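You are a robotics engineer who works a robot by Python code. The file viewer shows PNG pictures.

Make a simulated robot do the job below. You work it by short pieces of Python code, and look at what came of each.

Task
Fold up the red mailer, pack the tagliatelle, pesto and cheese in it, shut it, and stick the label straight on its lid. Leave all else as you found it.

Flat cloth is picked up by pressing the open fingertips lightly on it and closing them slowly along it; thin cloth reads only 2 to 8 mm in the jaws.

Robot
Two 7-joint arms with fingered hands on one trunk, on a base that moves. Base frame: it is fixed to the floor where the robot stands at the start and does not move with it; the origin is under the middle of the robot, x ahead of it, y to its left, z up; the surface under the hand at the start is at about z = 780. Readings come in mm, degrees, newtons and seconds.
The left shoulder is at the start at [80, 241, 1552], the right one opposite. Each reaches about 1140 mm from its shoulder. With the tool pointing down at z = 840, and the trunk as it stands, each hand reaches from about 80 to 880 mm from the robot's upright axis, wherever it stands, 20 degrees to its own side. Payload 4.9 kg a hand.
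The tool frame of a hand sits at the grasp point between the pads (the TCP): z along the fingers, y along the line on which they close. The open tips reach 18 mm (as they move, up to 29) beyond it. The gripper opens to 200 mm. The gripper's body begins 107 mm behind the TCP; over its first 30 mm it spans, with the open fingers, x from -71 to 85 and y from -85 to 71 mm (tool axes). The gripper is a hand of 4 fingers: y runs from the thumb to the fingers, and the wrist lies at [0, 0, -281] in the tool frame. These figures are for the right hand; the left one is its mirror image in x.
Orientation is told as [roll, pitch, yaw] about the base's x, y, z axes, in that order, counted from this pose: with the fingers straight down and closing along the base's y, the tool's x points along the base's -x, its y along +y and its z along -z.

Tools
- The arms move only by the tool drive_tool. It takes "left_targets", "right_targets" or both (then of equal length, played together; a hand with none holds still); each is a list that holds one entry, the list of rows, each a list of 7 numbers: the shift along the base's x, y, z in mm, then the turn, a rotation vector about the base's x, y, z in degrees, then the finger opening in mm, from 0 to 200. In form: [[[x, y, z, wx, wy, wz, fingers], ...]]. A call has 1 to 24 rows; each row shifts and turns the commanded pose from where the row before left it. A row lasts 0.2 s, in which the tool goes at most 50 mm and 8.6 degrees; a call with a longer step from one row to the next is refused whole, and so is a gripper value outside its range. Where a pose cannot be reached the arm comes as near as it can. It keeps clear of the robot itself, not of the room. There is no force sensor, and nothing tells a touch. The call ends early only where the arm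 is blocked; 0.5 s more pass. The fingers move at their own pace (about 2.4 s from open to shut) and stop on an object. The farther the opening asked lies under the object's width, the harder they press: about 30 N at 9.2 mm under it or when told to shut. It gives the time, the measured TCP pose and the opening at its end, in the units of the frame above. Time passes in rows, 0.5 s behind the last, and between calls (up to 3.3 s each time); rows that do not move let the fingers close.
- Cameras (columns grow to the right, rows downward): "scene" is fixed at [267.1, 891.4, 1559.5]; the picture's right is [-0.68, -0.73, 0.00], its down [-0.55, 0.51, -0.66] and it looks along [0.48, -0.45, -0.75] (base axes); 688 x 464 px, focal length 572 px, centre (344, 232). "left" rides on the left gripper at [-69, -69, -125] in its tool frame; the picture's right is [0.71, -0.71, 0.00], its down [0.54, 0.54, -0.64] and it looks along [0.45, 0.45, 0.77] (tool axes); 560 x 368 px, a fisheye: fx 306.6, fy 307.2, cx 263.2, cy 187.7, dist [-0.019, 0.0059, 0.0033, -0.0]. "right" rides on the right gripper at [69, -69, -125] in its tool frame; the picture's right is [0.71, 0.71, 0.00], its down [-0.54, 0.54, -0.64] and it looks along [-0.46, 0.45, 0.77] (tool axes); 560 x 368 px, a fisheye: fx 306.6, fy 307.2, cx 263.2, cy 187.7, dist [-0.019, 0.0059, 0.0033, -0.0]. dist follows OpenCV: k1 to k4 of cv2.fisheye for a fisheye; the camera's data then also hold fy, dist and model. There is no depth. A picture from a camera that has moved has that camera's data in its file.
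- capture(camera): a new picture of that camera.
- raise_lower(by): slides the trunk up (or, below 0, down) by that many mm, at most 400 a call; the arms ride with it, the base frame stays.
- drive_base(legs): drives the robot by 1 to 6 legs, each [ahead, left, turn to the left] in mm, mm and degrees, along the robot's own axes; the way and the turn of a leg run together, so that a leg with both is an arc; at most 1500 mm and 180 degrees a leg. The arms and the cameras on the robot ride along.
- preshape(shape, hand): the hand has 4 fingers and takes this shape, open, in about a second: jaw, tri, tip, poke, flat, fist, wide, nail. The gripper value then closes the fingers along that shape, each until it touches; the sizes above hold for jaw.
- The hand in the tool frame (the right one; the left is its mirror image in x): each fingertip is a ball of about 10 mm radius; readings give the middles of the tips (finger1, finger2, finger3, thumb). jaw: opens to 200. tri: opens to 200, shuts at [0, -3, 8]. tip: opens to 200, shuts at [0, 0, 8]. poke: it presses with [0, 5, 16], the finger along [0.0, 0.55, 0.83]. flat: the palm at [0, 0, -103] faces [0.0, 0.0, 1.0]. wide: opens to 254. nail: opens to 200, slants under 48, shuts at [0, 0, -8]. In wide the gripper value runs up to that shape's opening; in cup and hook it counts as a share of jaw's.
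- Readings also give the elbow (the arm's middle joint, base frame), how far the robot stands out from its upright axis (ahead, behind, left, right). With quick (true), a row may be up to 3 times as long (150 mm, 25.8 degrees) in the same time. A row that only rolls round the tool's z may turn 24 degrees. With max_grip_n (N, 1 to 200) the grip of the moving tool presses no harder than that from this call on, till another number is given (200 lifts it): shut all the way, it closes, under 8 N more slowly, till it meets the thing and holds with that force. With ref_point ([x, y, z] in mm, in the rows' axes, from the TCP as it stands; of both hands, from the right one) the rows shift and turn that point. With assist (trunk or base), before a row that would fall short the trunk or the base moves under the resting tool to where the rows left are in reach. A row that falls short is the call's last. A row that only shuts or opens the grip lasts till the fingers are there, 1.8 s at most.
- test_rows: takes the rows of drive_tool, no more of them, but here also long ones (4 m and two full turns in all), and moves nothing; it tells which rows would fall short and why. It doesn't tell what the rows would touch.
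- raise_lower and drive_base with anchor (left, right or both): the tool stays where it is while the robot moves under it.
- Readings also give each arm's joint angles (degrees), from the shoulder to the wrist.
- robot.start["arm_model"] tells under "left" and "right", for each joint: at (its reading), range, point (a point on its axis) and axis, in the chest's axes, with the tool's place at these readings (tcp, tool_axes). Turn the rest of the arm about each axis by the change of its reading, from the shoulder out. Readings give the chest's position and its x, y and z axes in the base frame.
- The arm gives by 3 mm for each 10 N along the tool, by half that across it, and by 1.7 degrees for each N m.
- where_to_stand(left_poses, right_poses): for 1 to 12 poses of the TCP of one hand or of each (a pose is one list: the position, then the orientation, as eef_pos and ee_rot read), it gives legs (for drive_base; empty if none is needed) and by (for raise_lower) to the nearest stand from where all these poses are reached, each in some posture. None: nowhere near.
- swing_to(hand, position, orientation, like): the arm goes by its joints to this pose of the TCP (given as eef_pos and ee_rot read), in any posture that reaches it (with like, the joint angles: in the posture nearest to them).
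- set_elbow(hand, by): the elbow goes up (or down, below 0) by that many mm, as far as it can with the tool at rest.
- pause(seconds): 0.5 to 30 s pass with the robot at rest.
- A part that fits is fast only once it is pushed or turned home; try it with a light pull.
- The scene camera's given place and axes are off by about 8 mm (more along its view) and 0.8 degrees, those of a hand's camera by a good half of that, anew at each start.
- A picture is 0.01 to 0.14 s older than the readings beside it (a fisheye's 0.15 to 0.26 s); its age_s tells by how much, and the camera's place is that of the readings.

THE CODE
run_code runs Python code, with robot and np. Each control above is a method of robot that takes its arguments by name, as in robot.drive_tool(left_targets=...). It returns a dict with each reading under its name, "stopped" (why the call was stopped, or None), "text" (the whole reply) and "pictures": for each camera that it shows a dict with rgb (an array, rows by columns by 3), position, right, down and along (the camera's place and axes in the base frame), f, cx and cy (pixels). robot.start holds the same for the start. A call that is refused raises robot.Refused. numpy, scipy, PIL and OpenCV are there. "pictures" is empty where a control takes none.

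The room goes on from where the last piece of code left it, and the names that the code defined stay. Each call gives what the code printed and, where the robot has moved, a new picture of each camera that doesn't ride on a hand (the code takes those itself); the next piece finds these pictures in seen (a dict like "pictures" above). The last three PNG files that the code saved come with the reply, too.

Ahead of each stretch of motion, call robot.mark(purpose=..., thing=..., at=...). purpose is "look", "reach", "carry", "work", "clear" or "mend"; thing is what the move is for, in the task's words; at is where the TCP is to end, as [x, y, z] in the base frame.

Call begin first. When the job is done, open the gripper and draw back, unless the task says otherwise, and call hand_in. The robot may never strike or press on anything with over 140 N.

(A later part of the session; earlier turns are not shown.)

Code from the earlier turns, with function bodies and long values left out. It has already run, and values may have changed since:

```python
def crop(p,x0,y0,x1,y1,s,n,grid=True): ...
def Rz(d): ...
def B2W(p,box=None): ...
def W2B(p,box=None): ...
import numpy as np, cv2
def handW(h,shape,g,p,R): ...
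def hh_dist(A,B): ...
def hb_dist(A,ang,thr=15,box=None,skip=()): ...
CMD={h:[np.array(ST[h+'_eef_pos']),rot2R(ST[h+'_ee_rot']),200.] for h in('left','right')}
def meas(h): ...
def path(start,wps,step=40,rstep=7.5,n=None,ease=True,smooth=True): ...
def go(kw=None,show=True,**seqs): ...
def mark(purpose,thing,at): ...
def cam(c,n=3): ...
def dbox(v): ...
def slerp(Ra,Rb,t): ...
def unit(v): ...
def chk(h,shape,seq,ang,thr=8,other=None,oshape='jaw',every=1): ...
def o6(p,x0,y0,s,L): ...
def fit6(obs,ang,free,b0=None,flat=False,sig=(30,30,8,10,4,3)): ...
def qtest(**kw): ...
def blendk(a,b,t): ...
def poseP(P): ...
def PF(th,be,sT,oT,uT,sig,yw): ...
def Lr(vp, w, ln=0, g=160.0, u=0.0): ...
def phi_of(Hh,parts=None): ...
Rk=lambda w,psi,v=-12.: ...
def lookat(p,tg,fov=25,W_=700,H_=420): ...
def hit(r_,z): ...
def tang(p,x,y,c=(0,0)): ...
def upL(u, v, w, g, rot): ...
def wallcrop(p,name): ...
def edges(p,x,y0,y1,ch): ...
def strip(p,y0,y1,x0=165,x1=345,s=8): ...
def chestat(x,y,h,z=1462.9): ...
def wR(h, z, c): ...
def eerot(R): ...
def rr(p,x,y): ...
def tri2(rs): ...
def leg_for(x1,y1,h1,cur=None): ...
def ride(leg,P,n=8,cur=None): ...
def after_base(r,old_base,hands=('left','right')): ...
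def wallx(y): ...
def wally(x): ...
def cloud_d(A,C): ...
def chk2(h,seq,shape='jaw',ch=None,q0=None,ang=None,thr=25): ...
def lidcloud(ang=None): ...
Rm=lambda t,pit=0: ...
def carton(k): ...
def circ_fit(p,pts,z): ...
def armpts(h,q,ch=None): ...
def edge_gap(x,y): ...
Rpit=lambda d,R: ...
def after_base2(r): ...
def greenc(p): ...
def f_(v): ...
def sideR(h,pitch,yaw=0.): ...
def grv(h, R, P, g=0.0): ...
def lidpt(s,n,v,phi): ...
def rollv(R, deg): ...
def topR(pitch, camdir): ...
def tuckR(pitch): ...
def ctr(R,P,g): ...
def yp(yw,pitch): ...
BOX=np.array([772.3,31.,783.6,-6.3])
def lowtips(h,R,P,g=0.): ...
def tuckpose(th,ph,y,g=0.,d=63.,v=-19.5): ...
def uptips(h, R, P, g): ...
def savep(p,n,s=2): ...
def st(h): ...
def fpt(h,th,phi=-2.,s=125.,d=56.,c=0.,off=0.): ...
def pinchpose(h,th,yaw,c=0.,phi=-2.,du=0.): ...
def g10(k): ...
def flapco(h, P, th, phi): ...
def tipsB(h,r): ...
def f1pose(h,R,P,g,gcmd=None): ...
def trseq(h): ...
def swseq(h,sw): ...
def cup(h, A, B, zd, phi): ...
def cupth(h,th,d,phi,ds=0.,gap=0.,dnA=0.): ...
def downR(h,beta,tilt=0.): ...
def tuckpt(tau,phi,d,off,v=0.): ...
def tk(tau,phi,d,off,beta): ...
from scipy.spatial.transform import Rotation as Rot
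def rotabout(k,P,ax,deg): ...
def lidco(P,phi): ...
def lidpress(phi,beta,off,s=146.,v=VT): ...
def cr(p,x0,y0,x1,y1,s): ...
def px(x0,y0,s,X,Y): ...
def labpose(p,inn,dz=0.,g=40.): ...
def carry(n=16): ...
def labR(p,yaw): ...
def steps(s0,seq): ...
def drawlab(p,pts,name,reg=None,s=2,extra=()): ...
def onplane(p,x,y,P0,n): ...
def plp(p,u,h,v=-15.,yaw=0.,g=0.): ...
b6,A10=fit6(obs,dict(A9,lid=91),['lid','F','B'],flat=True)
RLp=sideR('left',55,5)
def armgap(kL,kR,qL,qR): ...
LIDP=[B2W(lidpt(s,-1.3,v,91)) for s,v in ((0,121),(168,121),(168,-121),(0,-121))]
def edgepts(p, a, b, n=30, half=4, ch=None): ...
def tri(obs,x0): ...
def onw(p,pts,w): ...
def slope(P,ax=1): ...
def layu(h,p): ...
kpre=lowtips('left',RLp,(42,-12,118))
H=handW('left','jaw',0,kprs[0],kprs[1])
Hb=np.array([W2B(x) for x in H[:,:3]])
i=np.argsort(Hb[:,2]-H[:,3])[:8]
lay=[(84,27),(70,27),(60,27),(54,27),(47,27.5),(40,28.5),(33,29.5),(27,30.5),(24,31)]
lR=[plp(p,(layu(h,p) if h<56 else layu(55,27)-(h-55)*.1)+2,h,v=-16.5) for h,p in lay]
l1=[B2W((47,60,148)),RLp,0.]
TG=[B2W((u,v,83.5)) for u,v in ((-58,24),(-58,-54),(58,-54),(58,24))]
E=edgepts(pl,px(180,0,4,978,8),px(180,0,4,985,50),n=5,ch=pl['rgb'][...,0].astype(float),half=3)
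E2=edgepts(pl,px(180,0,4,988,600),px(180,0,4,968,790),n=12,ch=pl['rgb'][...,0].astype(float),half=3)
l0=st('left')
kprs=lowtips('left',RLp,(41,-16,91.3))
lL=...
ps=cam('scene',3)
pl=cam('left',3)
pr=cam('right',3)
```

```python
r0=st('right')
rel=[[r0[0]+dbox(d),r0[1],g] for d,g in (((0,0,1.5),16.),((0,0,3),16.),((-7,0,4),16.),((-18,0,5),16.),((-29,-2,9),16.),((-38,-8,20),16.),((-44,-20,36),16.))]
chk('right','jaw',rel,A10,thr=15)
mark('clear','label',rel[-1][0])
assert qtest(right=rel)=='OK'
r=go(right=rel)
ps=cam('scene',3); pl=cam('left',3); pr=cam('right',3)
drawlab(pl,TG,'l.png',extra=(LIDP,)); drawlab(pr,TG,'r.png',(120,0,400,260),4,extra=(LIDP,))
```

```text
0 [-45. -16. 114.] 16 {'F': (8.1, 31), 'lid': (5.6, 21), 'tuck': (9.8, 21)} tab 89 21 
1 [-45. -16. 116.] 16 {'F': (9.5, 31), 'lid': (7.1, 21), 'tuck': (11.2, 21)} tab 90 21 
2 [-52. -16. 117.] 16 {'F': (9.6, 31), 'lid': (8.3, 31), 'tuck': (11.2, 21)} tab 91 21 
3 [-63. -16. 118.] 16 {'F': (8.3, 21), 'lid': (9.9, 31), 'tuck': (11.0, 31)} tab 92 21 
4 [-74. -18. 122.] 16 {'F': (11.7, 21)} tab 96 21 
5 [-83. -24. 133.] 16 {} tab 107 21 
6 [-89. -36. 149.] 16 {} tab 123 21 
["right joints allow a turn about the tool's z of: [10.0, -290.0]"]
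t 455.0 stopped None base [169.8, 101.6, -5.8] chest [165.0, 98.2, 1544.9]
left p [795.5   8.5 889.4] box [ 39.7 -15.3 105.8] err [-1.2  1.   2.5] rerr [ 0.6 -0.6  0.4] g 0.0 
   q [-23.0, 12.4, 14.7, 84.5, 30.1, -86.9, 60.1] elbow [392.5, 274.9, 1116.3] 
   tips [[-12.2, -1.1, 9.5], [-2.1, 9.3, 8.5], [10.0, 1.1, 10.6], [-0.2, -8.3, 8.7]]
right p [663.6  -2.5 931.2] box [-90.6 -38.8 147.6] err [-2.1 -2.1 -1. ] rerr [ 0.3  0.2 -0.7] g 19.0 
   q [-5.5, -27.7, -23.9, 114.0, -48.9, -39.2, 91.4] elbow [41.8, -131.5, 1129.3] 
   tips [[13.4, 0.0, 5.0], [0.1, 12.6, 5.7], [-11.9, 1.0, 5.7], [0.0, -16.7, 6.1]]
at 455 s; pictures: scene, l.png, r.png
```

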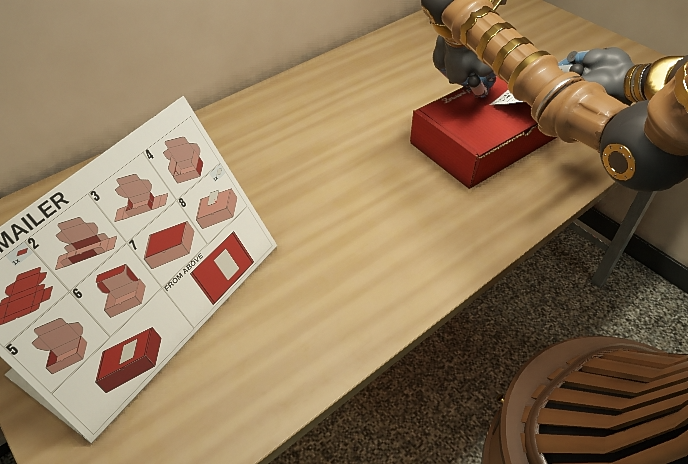

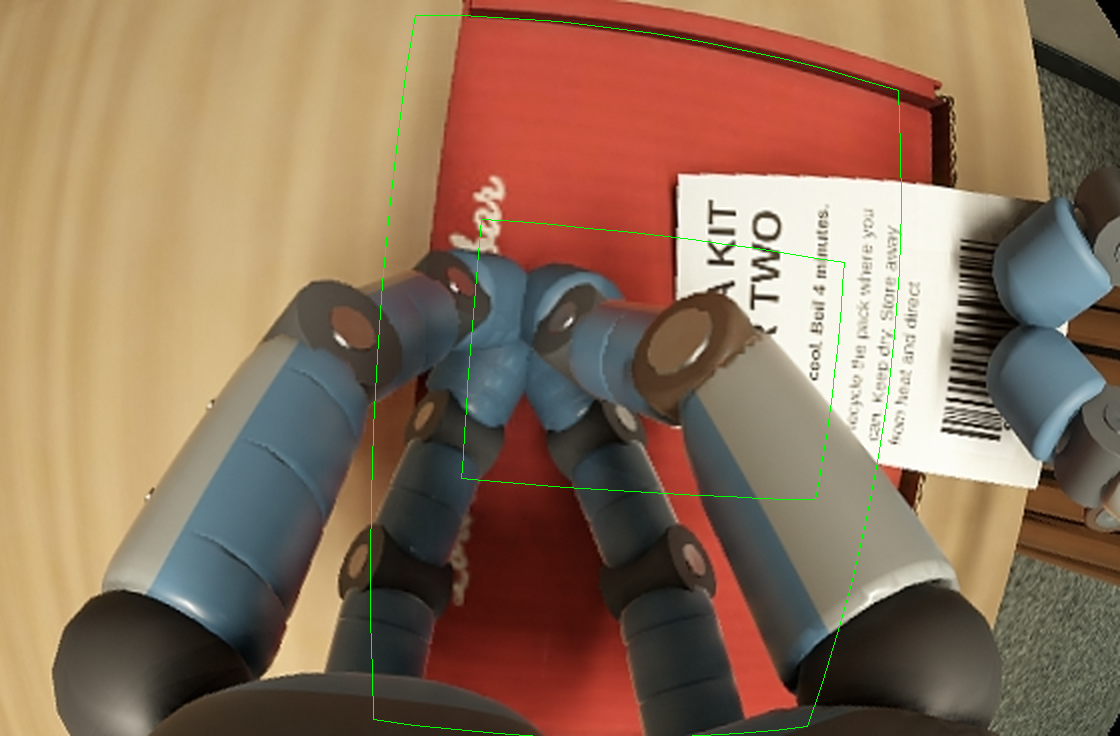

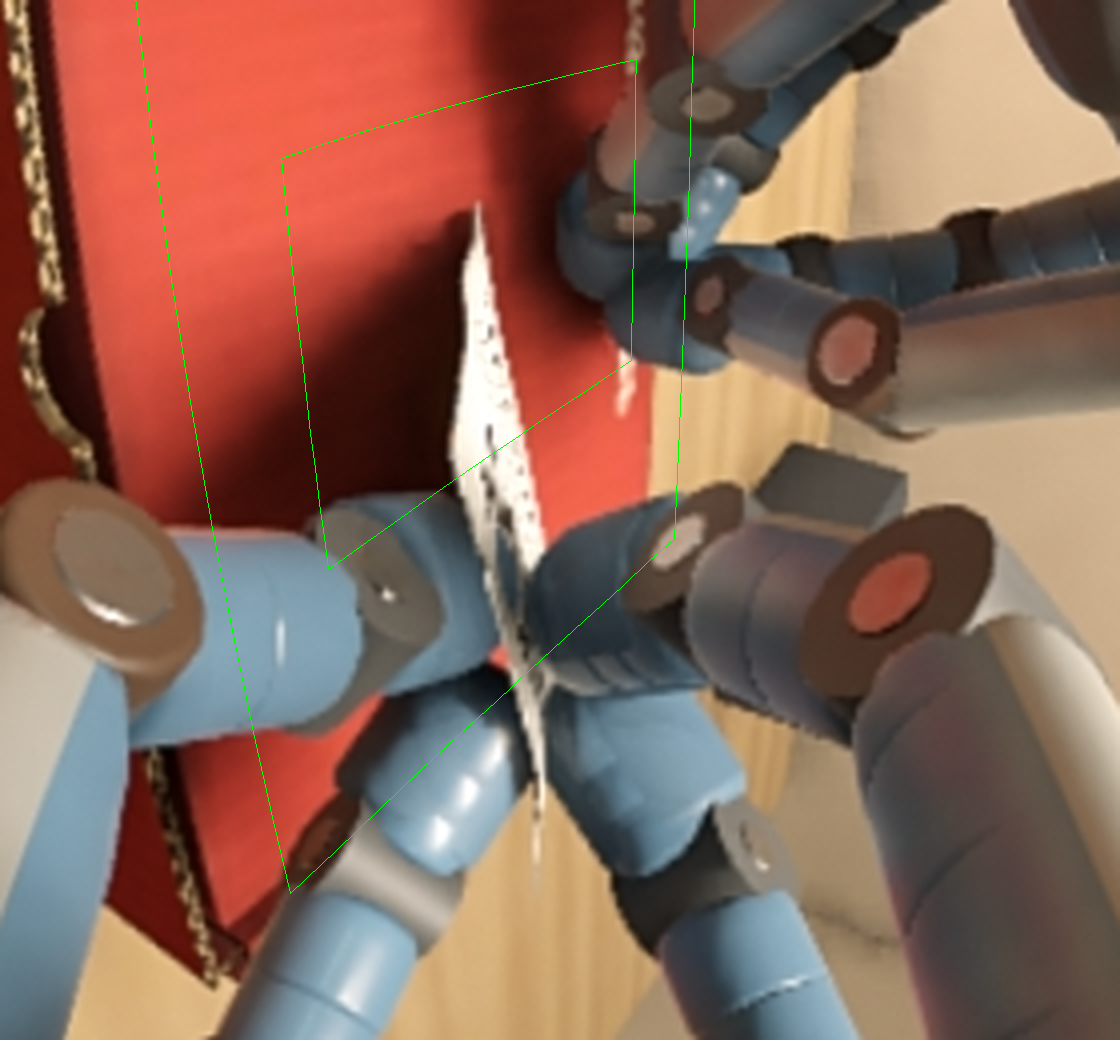

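```python
ps=cam('scene',4); pl=cam('left',4); pr=cam('right',4)
crop(pl,200,0,560,260,3,'l.png'); crop(ps,395,50,575,200,6,'s.png'); savep(pr,'r.png')
```

```text
at 455 s; pictures: l.png, s.png, r.png
```

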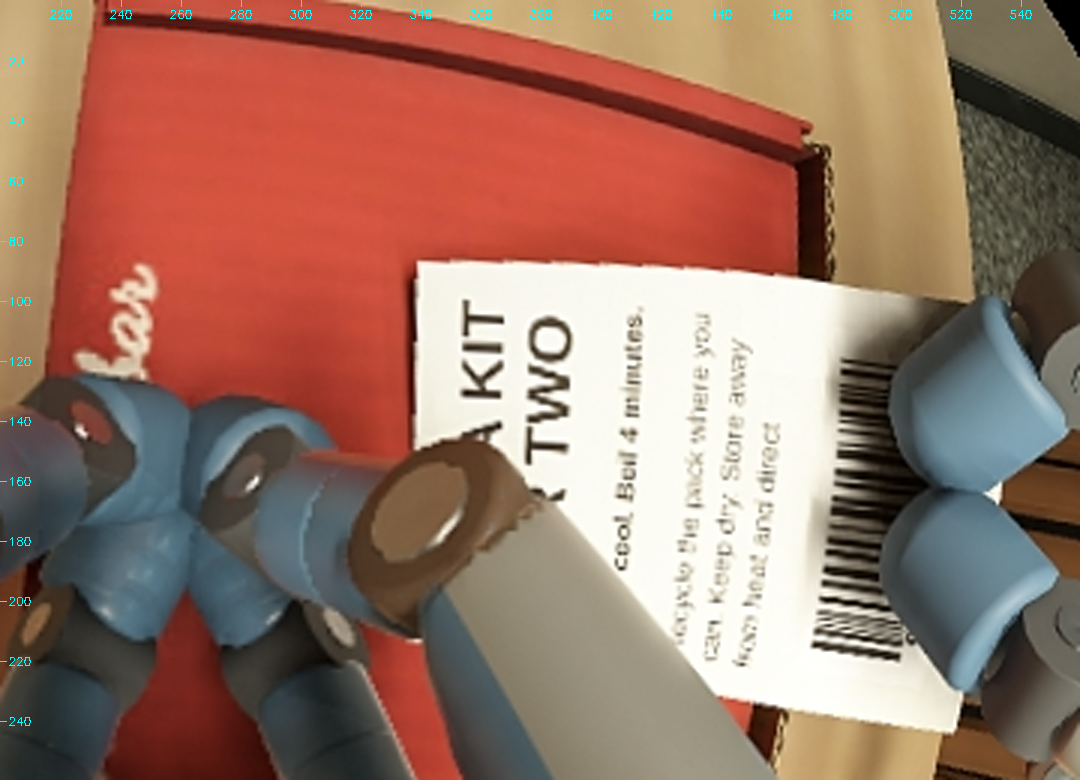

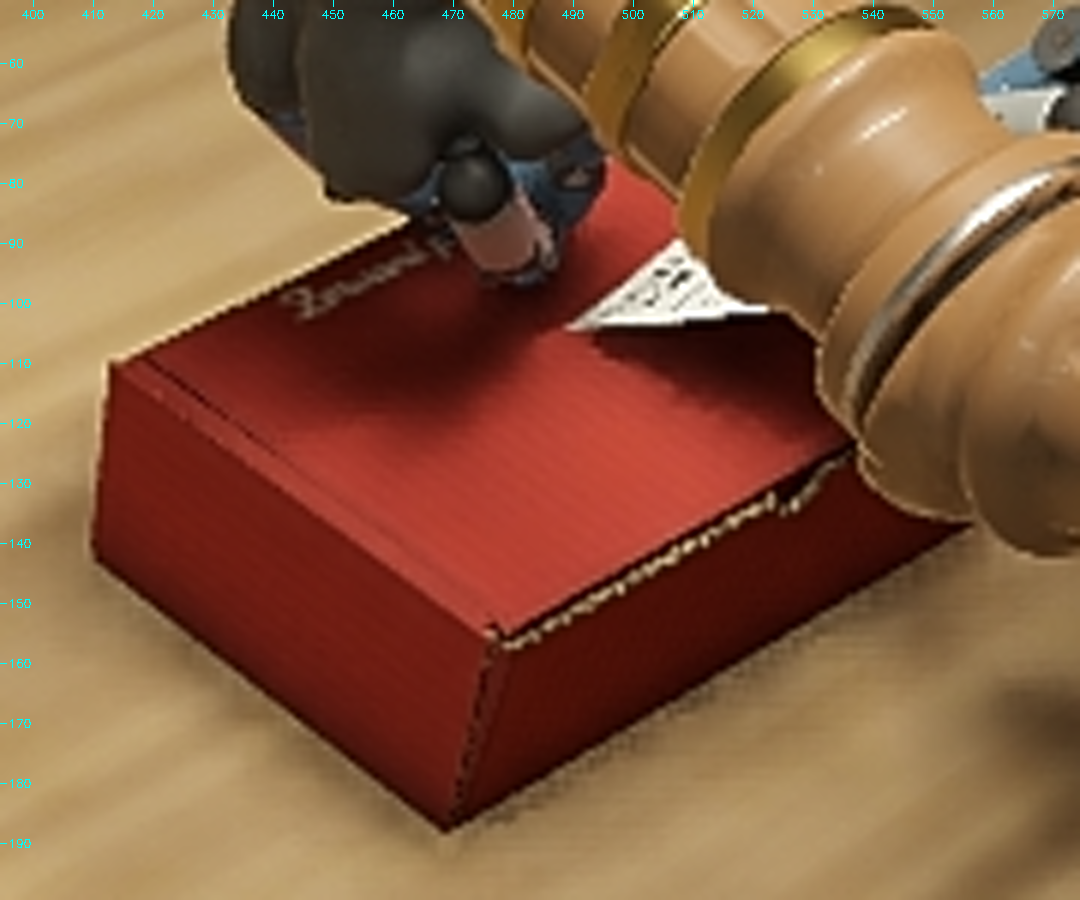

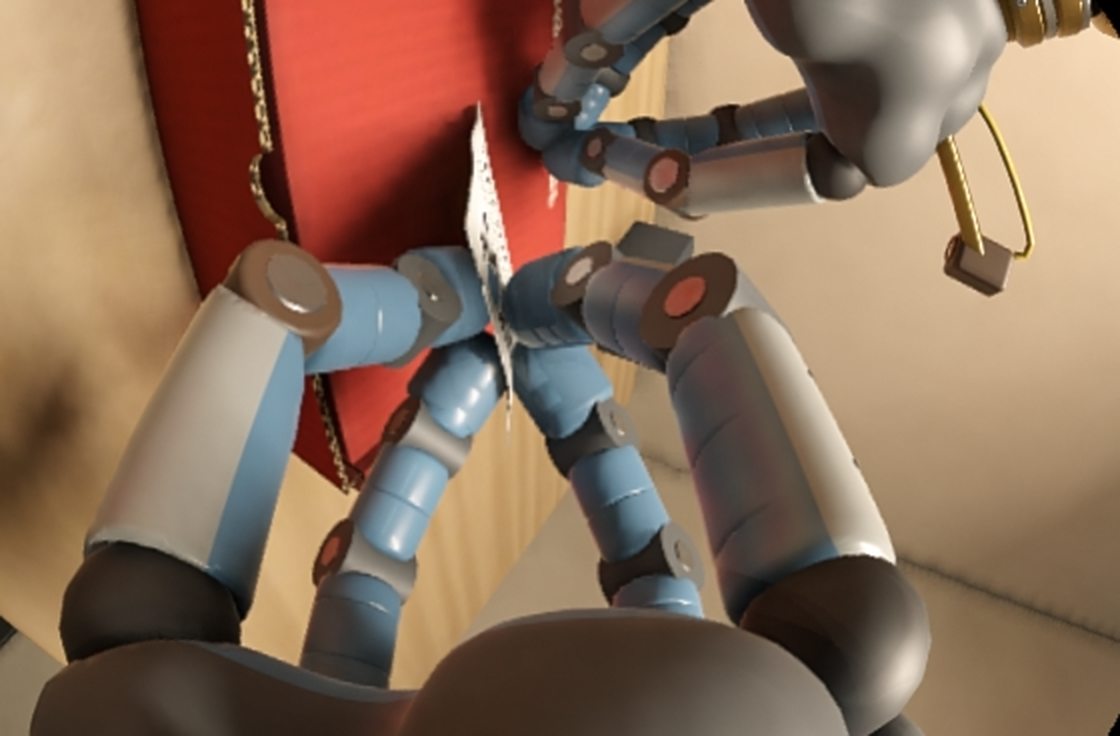

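```python
obs=o6(pl,200,0,3,[('lid',(169,-121,0),106,25),('lid',(337,-121,0),797,165),('F',(-168,-130,0),826,147),('lid',[(169,121,0),(169,-121,0)],47,370),('lid',[(337,121,0),(337,-121,0)],748,760),('lid',[(169,-121,0),(337,-121,0)],450,68)])
obs+=o6(ps,395,50,6,[('floor',(86,132,0),92,555),('floor',(-87,132,0),445,832),('lid',(169,121,0),147,356),('lid',(337,121,0),505,633),('F',(-168,130,0),503,647),('floor',[(-87,132,0),(-87,-132,0)],965,525),('lid',[(169,121,0),(169,-121,0)],400,220)])
obs+=o6(pr,0,0,2,[('lid',(337,-121,0),350,462),('F',(-168,-130,0),346,490),('lid',[(337,121,0),(337,-121,0)],263,2)])
BOXq=BOX.copy()
b6,A11=fit6(obs,dict(A10),['F'],flat=True); print(W2B(np.r_[b6[:2],783.6]))
BOX[:]=b6[:4]
for n,a,b in (('farL',(420,640),(478,102)),('frontL',(955,732),(467,222))):
    X,e=tri([(pl,px(200,0,3,*a)),(pr,px(0,0,2,*b))],B2W((0,20,150))); print(n,W2B(X).round(1),e)
p_,R_=meas('right'); print('pinch',W2B(p_+R_@np.array([0,0,8.])).round(1))
print(edge_gap(*B2W((-93,132,0))[:2]),edge_gap(*B2W((-93,-132,0))[:2]))
```

```text
b6 [743.92  30.97 783.6   -6.98   0.     0.  ] sd [0.5  0.55 9.6  0.22 4.8  3.6 ] {'F': (87.2, 0.8)} res [0.7 2.9 0.4 2.9 2.3 1.6 1.1 1.3 1.5 1.6 1.4 0.5 0.5 0.5 2.  0.8]
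[-13.78   2.13   0.  ]
farL [ 7.   0.7 83.9] [0.3 0.4]
frontL [-83.8  -0.9 145.1] [0.8 0.6]
pinch [-68.8 -42.9 143.4]
-164.00253063658113 -150.0969833362137
at 455 s; pictures: none, as the robot has not moved
```

```python
r0=st('right'); l0=st('left')
kh=plp(28,-26,84,v=-16.5); kl=[B2W((48,72,152)),RLp,0.]
sL_=path(l0,[[l0[0]+dbox((0,6,18)),RLp,0.],[B2W((52,45,145)),RLp,0.],kl],n=6); sL_+=[kl]*3
sR_=[[r0[0]+dbox((0,0,4)),r0[1],0.],[r0[0]+dbox((0,0,14)),r0[1],0.],[r0[0]+dbox((2,1,24)),r0[1],0.]]
sR_+=path(sR_[-1],[[kh[0]+dbox((-12,-6,3)),slerp(r0[1],kh[1],.7),0.],kh],n=6)
mark('mend','label',kh[0])
assert qtest(left=sL_,right=sR_)=='OK'
r=go(left=sL_,right=sR_,kw=dict(max_grip_n=10))
ps=cam('scene',3); pl=cam('left',4); pr=cam('right',4)
crop(pl,210,0,470,130,5,'l.png'); crop(pr,190,40,300,240,6,'r.png')
```

```text
["left joints allow a turn about the tool's z of: [230.0, -120.0]", "right joints allow a turn about the tool's z of: [20.0, -280.0]"]
t 457.3 stopped None base [169.9, 101.5, -5.8] chest [166.5, 97.8, 1543.9]
left p [800.8  95.9 935.4] box [ 48.6  71.4 151.8] err [ 0.5 -0.7 -0.2] rerr [ 0.6 -0.6  0.4] g 0.0 
   q [-16.9, 11.0, 17.7, 93.2, 31.3, -98.0, 56.2] elbow [387.3, 290.9, 1111.1] 
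   tips [[-11.3, 0.9, 9.2], [-2.2, 9.2, 9.9], [10.0, 1.1, 10.6], [-0.2, -8.3, 8.7]]
right p [708.5  19.  954. ] box [-33.7 -16.2 170.4] err [-0.6  0.4 -1.9] rerr [ 0.3  0.2 -0.5] g 16.4 
   q [-3.2, -21.9, -28.9, 111.5, -52.9, -42.5, 95.4] elbow [85.2, -118.5, 1115.9] 
   tips [[11.1, -2.0, 5.0], [-0.6, 11.5, 4.5], [-10.5, 0.1, 5.6], [0.1, -15.3, 5.8]]
at 457 s; pictures: scene, l.png, r.png
```

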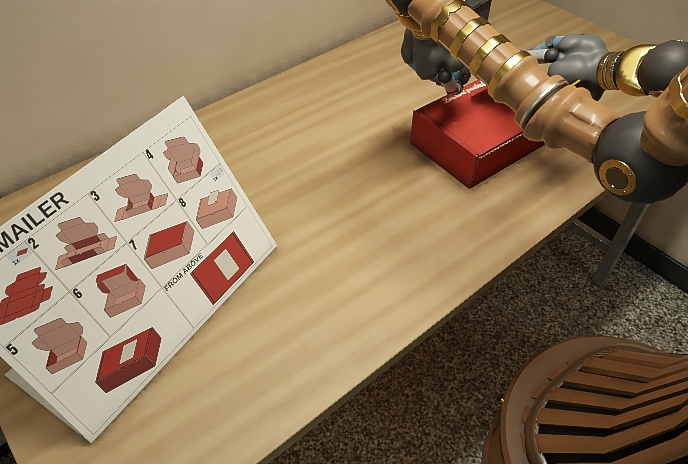

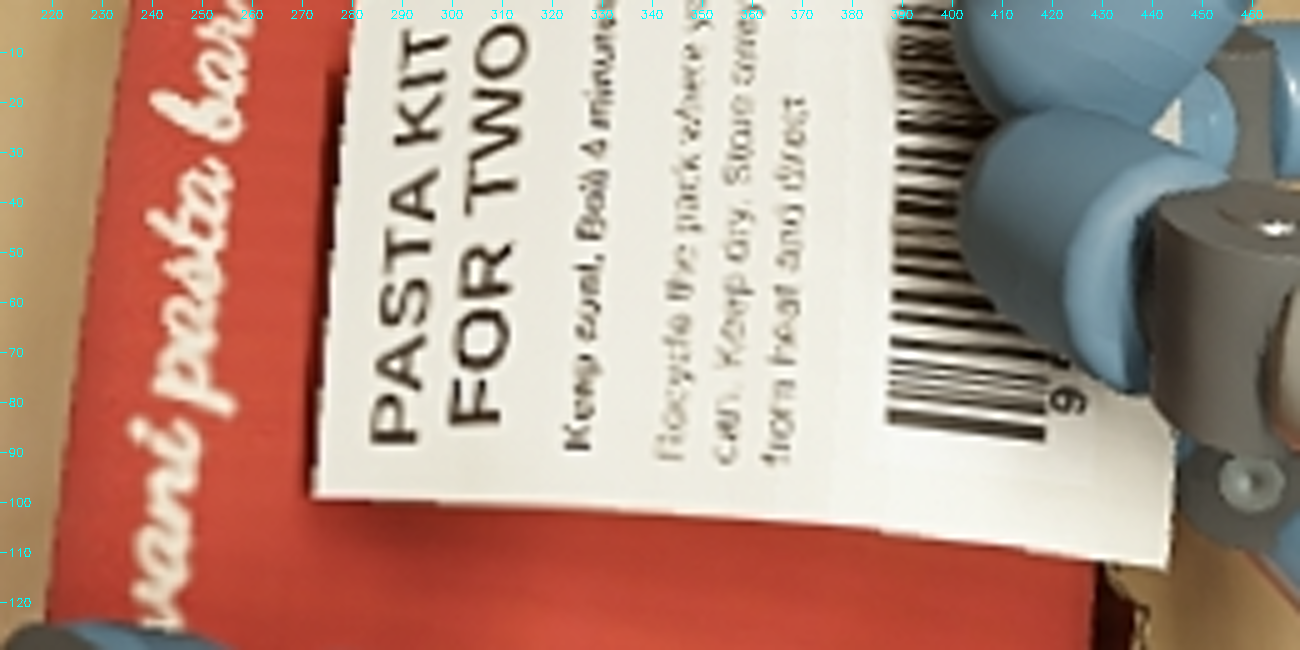

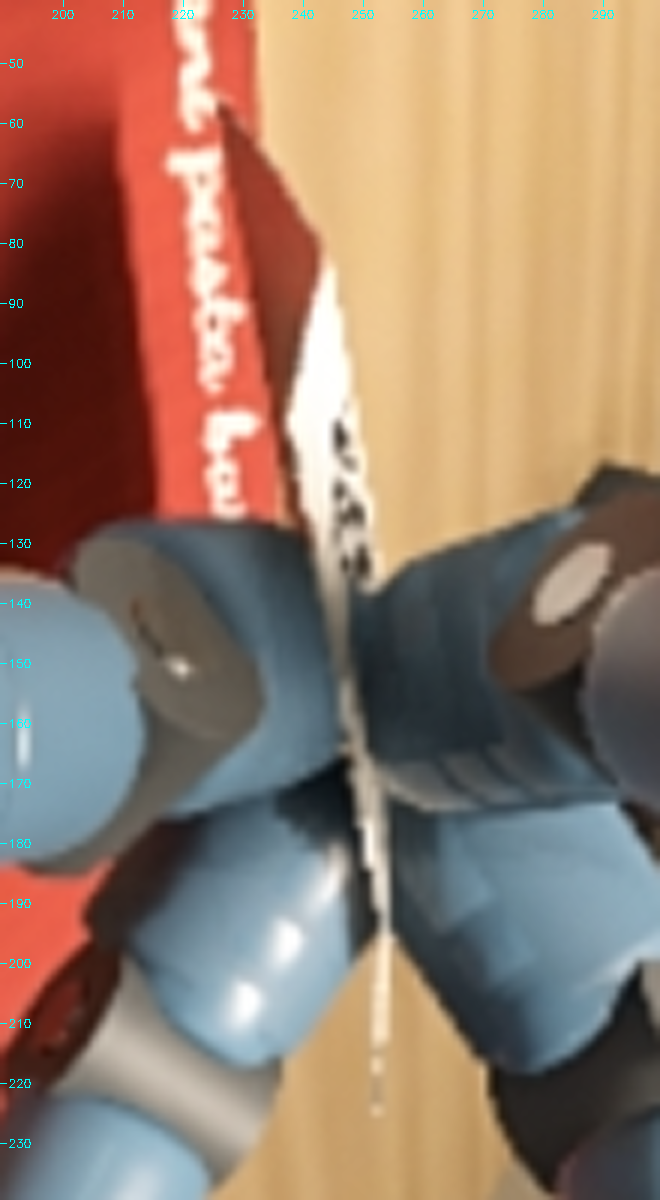

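```python
LB={}
for n,a,b in (('far',(312,497),(220,102)),('front',(1166,568),(286,418))):
    X,e=tri([(pl,px(210,0,5,*a)),(pr,px(190,40,6,*b))],B2W((0,20,150))); LB[n]=X; print(n,W2B(X).round(1),e)
def backplane(p,E):
    D=np.array([unit(np.array(rr(p,x,y)[1])) for x,y in E]); return np.linalg.svd(D)[2][-1]
EL=edgepts(pl,px(210,0,5,353,12),px(210,0,5,313,485))
ER=edgepts(pr,px(190,40,6,221,125),px(190,40,6,281,510),ch=pr['rgb'][...,0].astype(float),half=2)
e=unit(np.cross(backplane(pl,EL),backplane(pr,ER))); e=Rz(-BOX[3])@e; e*=np.sign(e[1]); print('cross dir (far edge)',e.round(3),np.degrees(e[[0,2]]).round(1))
ER2=np.array([px(190,40,6,*q) for q in ((286,418),(377,1112))]); EL2=edgepts(pl,px(210,0,5,1174,450),px(210,0,5,1167,560),n=10)
o,d=rr(pr,*ER2[1])[:2]; o=np.array(o); d=unit(np.array(d)); ts=np.linspace(100,260,1601); Pq=o+ts[:,None]*d; ds=np.linalg.norm(Pq-LB['front'],axis=1); i=np.where(np.diff(np.sign(ds-78)))[0]
for j in i: print('front right',W2B(Pq[j]).round(1))
E=edgepts(pl,px(210,0,5,134,12),px(210,0,5,47,600),ch=pl['rgb'][...,1].astype(float)); print('hinge edge',slope(onw(pl,E,84.3)))
E=edgepts(pl,px(210,0,5,330,497),px(210,0,5,1150,566),half=6)
p_,R_=meas('right'); print('pinch',W2B(p_+R_@np.array([0,0,8.])).round(1))
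```

```text
far [ 49.5  20.4 101.3] [0.2 0.2]
front [-40.5  26.2 169.2] [1.5 1.2]
cross dir (far edge) [-0.03  0.99 -0.11] [-1.6 -6.5]
front right [-36.1 -51.6 172.1]
hinge edge (np.float64(-0.28), np.float64(87.6), np.float64(0.17))
pinch [-26.7 -16.2 166.6]
at 457 s; pictures: none, as the robot has not moved
```

```python
ew=Rz(BOX[3])@e; vw=Rz(BOX[3]+0.25)@np.array([0,1.,0])
Qc=Rot.from_rotvec(unit(np.cross(ew,vw))*np.arccos(ew@vw)).as_matrix(); R28=Qc@CMD['right'][1]
def plq(p,u,h,v=-16.5,g=0.):
    R=Rot.from_rotvec(vw*np.radians(p-28)).as_matrix()@R28; return [B2W((u,v,84.5+h))-R@np.array([0,0,8.]),R,g]
print((Rz(-BOX[3])@plq(24,0,0)[1][:,2]).round(2))
r0=st('right'); k1=plq(24.5,-23,66,v=-19)
sR_=[blendk(r0,k1,t) for t in (.3,.7,1)]
tail=[plq(p,u,h,v=-19) for p,u,h in ((25,-25,52),(26,-33,42),(27.5,-38,34),(29,-40,30))]+[plq(29,-70,40,v=-19,g=36.)]
print(qtest(right=sR_+tail)); chk('right','jaw',tail[-2:-1]+[plq(29,-40,35,v=-19,g=36.),plq(29,-55,35,v=-19,g=36.),plq(29,-70,38,v=-19,g=36.)],A11,thr=15)
mark('carry','label',tail[-2][0])
assert qtest(right=sR_)=='OK'
r=go(right=sR_)
pl=cam('left',4); pr=cam('right',4)
crop(pl,210,0,470,130,5,'l.png'); crop(pr,190,40,300,240,6,'r.png')
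```

```text
[ 0.91  0.03 -0.41]
OK
0 [-47. -19. 118.] 0 {'F': (12.6, 21), 'lid': (12.5, 21)} tab 96 21 
1 [-47. -19. 123.] 36 {'F': (5.2, 21), 'lid': (4.3, 21), 'tuck': (7.3, 21)} tab 88 21 
2 [-62. -19. 123.] 36 {'F': (2.3, 21), 'lid': (6.0, 21), 'tuck': (6.8, 21)} tab 88 21 
3 [-77. -19. 126.] 36 {'F': (7.8, 22), 'lid': (11.7, 22), 'tuck': (12.6, 22)} tab 91 21 
["right joints allow a turn about the tool's z of: [10.0, -300.0]"]
t 458.3 stopped None base [169.9, 101.5, -5.8] chest [166.4, 97.8, 1543.9]
left p [800.8  95.9 935.4] box [ 48.6  71.4 151.8] err [ 0.5 -0.7 -0.2] rerr [ 0.6 -0.6  0.4] g 0.0 
   q [-16.9, 11.0, 17.7, 93.1, 31.3, -98.0, 56.2] elbow [387.3, 290.9, 1111.1] 
   tips [[-11.3, 0.9, 9.2], [-0.6, 9.4, 10.2], [10.0, 1.1, 10.6], [-0.2, -8.3, 8.7]]
right p [711.3  15.3 936.4] box [-30.5 -19.5 152.8] err [-0.2 -0.2 -1. ] rerr [ 0.4  0.4 -0.8] g 16.4 
   q [-1.0, -23.2, -28.2, 107.6, -58.4, -33.9, 107.1] elbow [76.1, -122.2, 1118.9] 
   tips [[11.1, -2.0, 5.0], [-0.6, 11.5, 4.5], [-10.5, 0.1, 5.6], [0.1, -15.3, 5.8]]
at 458 s; pictures: scene, l.png, r.png
```

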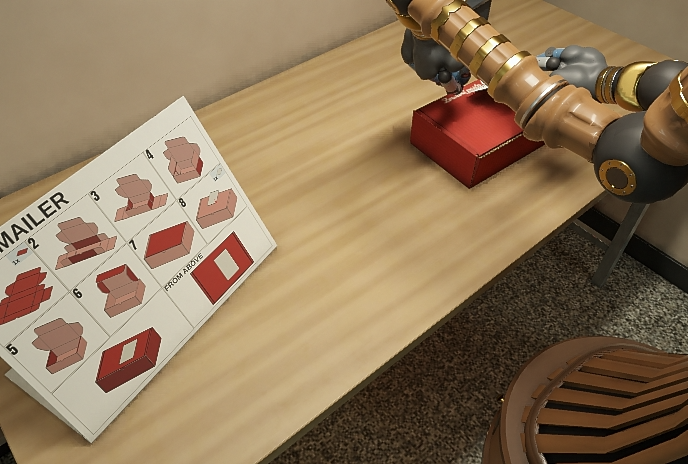

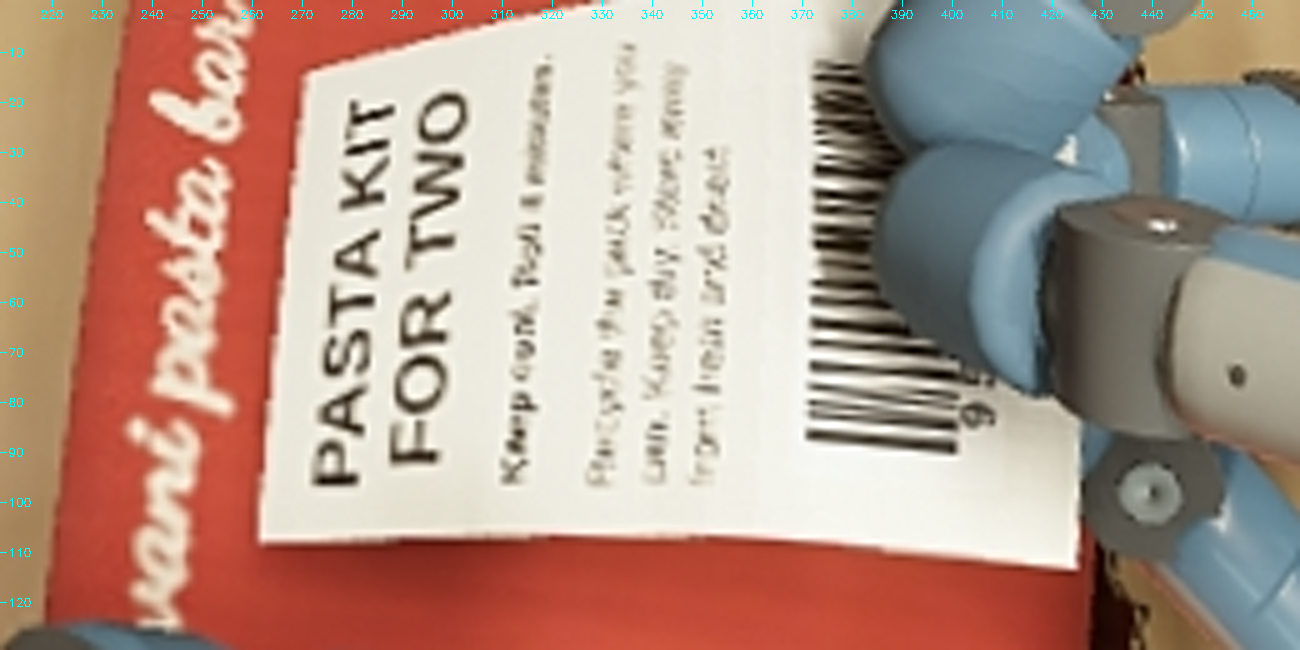

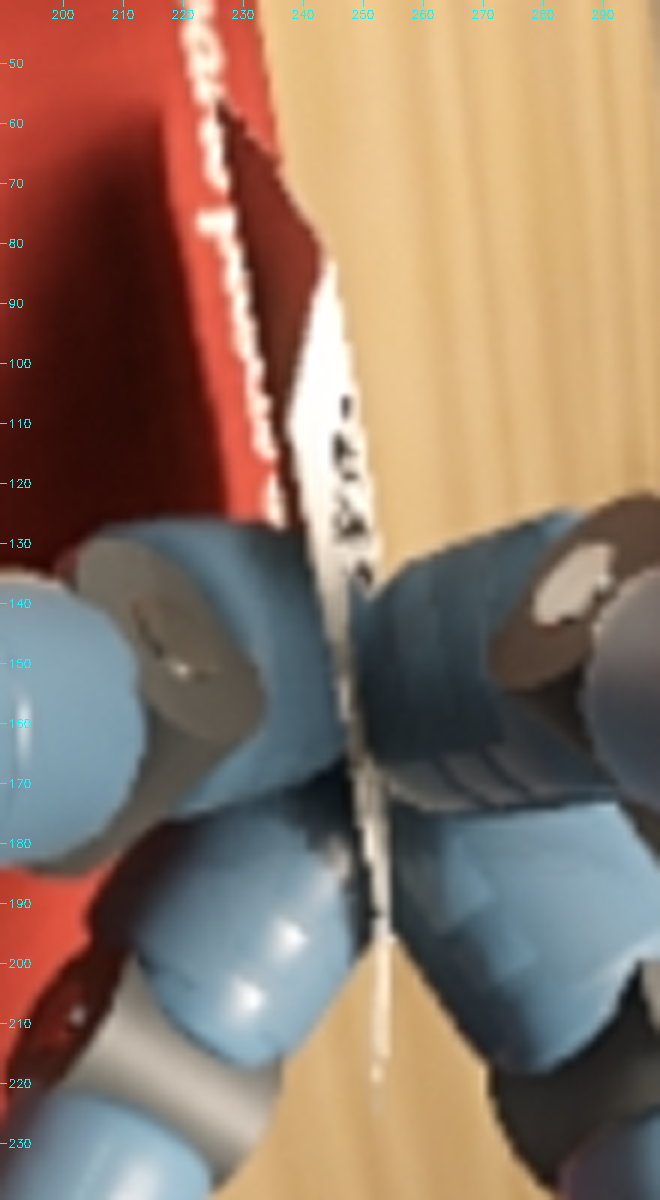

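```python
for n,a,b in (('far',(259,543),(220,100)),('front',(1078,569),(287,420))):
    X,e_=tri([(pl,px(210,0,5,*a)),(pr,px(190,40,6,*b))],B2W((0,20,150))); LB[n]=W2B(X); print(n,LB[n].round(1),e_)
EL=edgepts(pl,px(210,0,5,304,90),px(210,0,5,260,530)); print('far edge',slope(onw(pl,EL,LB['far'][2])))
print(onw(pl,[px(210,0,5,306,73),px(210,0,5,259,543)],LB['far'][2]).round(1))
p_,R_=meas('right'); print('pinch',W2B(p_+R_@np.array([0,0,8.])).round(1))
```

```text
far [56.  25.  95.3] [2.5 2.8]
front [-36.8  24.1 157.3] [1.8 1.4]
far edge (np.float64(-0.81), np.float64(57.1), np.float64(0.16))
[[ 57.6 -48.   95.3]
 [ 56.3  26.8  95.3]]
pinch [-23.2 -19.3 149.4]
at 458 s; pictures: none, as the robot has not moved
```

```python
R28=Rz(-.4)@R28
lR=[plq(p,u,h,v=-20) for p,u,h in ((24.7,-23,59),(25,-24,53.5),(26,-29,47),(27,-33,40),(28,-35.5,35),(29,-36.5,32))]
l0=st('left'); kprs=lowtips('left',RLp,(44,-16,91.5))
lL=[l0]*3+path(l0,[[lowtips('left',RLp,(45,22,128))[0],RLp,0.],[kprs[0]+dbox((0,1,14)),RLp,0.]],n=6)+[[kprs[0]+dbox((0,0,6)),RLp,0.],[kprs[0]+dbox((0,0,2)),RLp,0.],kprs]
lR+= [lR[-1]]*(len(lL)-len(lR))
print([hh_dist(handW('left','jaw',0,a[0],a[1]),handW('right','jaw',0,b[0],b[1]))[0] for a,b in zip(lL,lR)])
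mark('carry','label',lR[-1][0])
assert qtest(left=lL,right=lR)=='OK'
r=go(left=lL,right=lR)
ps=cam('scene',3); pl=cam('left',4); pr=cam('right',3)
TG=[B2W((u,v,83.5)) for u,v in ((-58,23),(-58,-55),(58,-55),(58,23))]
LIDP=[B2W(lidpt(s,-1.3,v,91)) for s,v in ((0,121),(168,121),(168,-121),(0,-121))]
drawlab(pl,TG,'l.png',extra=(LIDP,)); drawlab(pr,TG,'r.png',(120,0,400,260),4,extra=(LIDP,))
```

```text
[65.7, 67.1, 71.0, 67.7, 58.8, 51.6, 45.9, 39.4, 36.0, 36.1, 35.5, 34.7]
["left joints allow a turn about the tool's z of: [230.0, -110.0]", "right joints allow a turn about the tool's z of: [10.0, -300.0]"]
t 460.9 stopped None base [169.9, 101.5, -5.8] chest [166.1, 97.5, 1544.0]
left p [784.8   7.7 889.7] box [ 43.4 -18.1 106.1] err [-0.8 -1.8  2.6] rerr [ 0.4 -0.6  0.1] g 0.0 
   q [-22.6, 10.8, 13.7, 86.6, 30.6, -87.1, 60.9] elbow [379.1, 280.6, 1110.2] 
   tips [[-11.8, -1.1, 8.6], [-1.6, 10.1, 10.3], [10.0, 1.1, 10.6], [-0.2, -9.1, 9.6]]
right p [698.7  17.3 903.9] box [-43.2 -19.1 120.3] err [ 0.4  1.1 -0.1] rerr [ 0.5  0.2 -0.8] g 16.4 
   q [-0.9, -23.2, -28.2, 105.7, -54.9, -35.6, 105.5] elbow [76.6, -114.4, 1118.9] 
   tips [[11.1, -2.0, 5.0], [-0.6, 11.5, 4.5], [-10.9, 0.2, 6.5], [0.1, -15.3, 5.8]]
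at 461 s; pictures: scene, l.png, r.png
```

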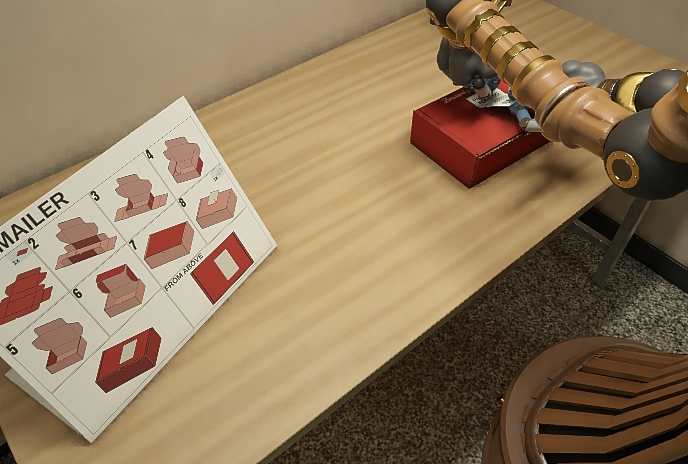

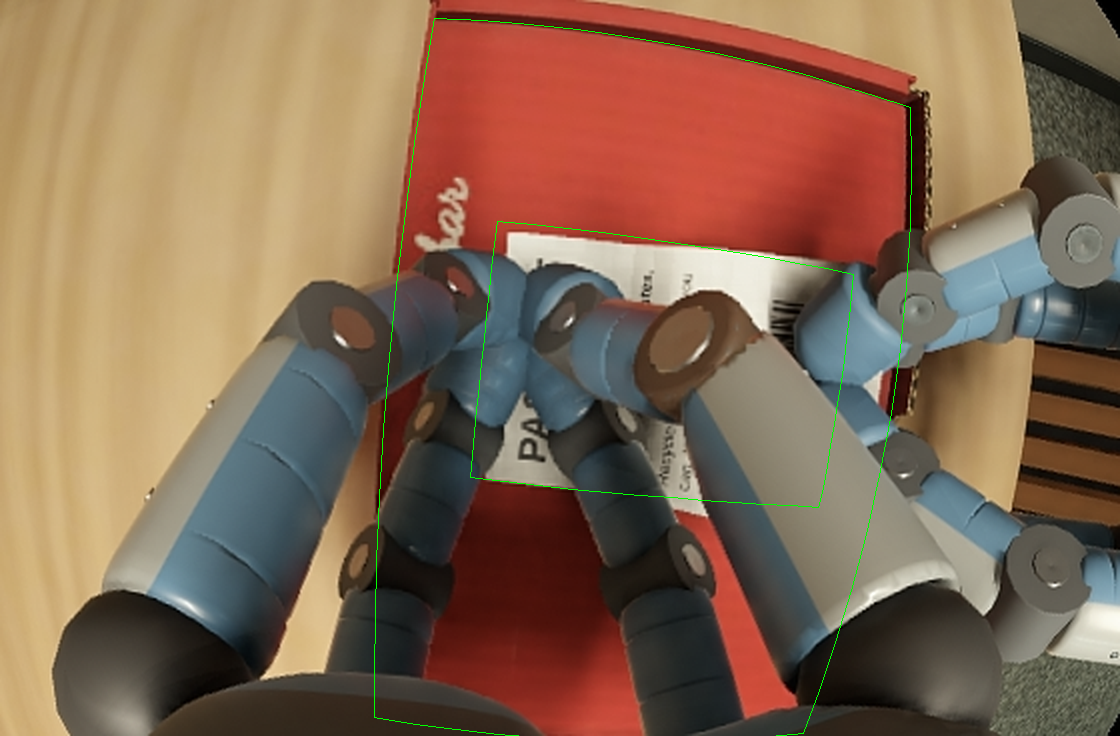

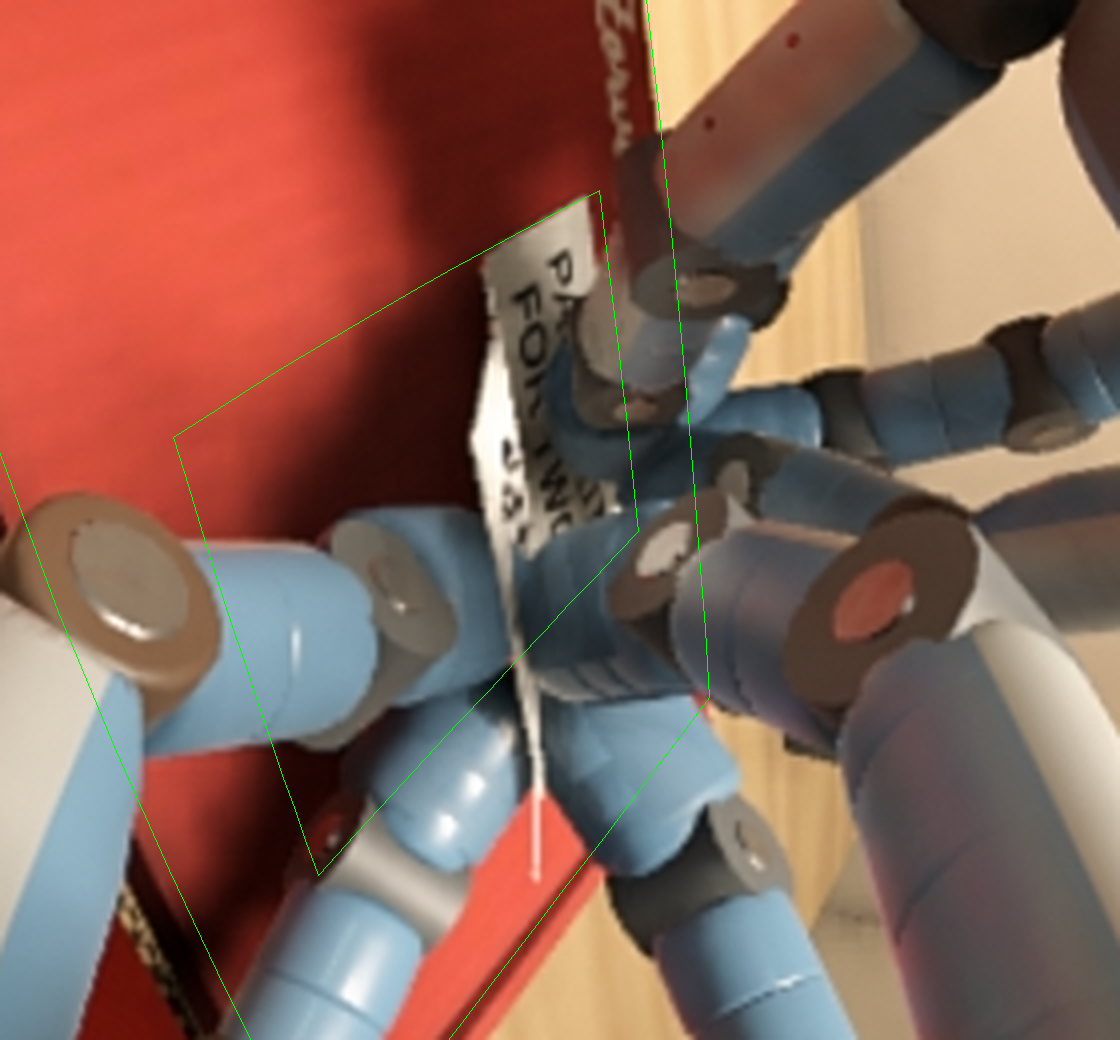

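```python
r0=st('right')
op=[[r0[0]+dbox((1,0,1.5)),r0[1],34.],[r0[0]+dbox((1,0,3)),r0[1],34.],[r0[0]+dbox((1,0,3)),r0[1],34.],[r0[0]+dbox((1,0,3)),r0[1],34.]]
chk('right','jaw',op[:2],A11,thr=15)
mark('clear','label',r0[0]+dbox((-45,-10,30)))
r=go(right=op)
pl=cam('left',2); pr=cam('right',3)
drawlab(pl,TG,'l.png',extra=(LIDP,)); drawlab(pr,TG,'r.png',(120,0,400,260),4,extra=(LIDP,))
```

```text
0 [-43. -20. 122.] 34 {'F': (4.4, 21), 'lid': (3.3, 21), 'tuck': (6.9, 21)} tab 87 21 
1 [-43. -20. 123.] 34 {'F': (5.8, 21), 'lid': (4.8, 21), 'tuck': (8.3, 21)} tab 88 21 
["right joints allow a turn about the tool's z of: [10.0, -300.0]"]
t 462.2 stopped None base [169.8, 101.5, -5.9] chest [165.9, 96.9, 1543.2]
left p [785.1   8.  889.6] box [ 43.7 -17.8 106. ] err [-0.5 -1.5  2.5] rerr [ 0.4 -0.6  0.3] g 0.0 
   q [-22.6, 10.9, 13.7, 86.6, 30.5, -87.0, 60.9] elbow [383.0, 275.1, 1111.6] 
   tips [[-11.8, -1.1, 8.6], [-1.6, 10.1, 10.3], [10.0, 1.1, 10.6], [-0.2, -9.1, 9.6]]
right p [698.9  14.3 906.4] box [-42.7 -22.  122.8] err [-0.4 -1.8 -0.6] rerr [ 0.4  0.4 -0.8] g 39.2 
   q [-0.9, -23.1, -28.1, 106.0, -54.5, -35.9, 105.0] elbow [75.8, -117.7, 1117.8] 
   tips [[25.2, -0.4, 7.6], [-1.3, 26.6, 6.6], [-29.8, -0.1, 7.5], [-0.2, -28.4, 6.7]]
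at 463 s; pictures: scene, l.png, r.png
```

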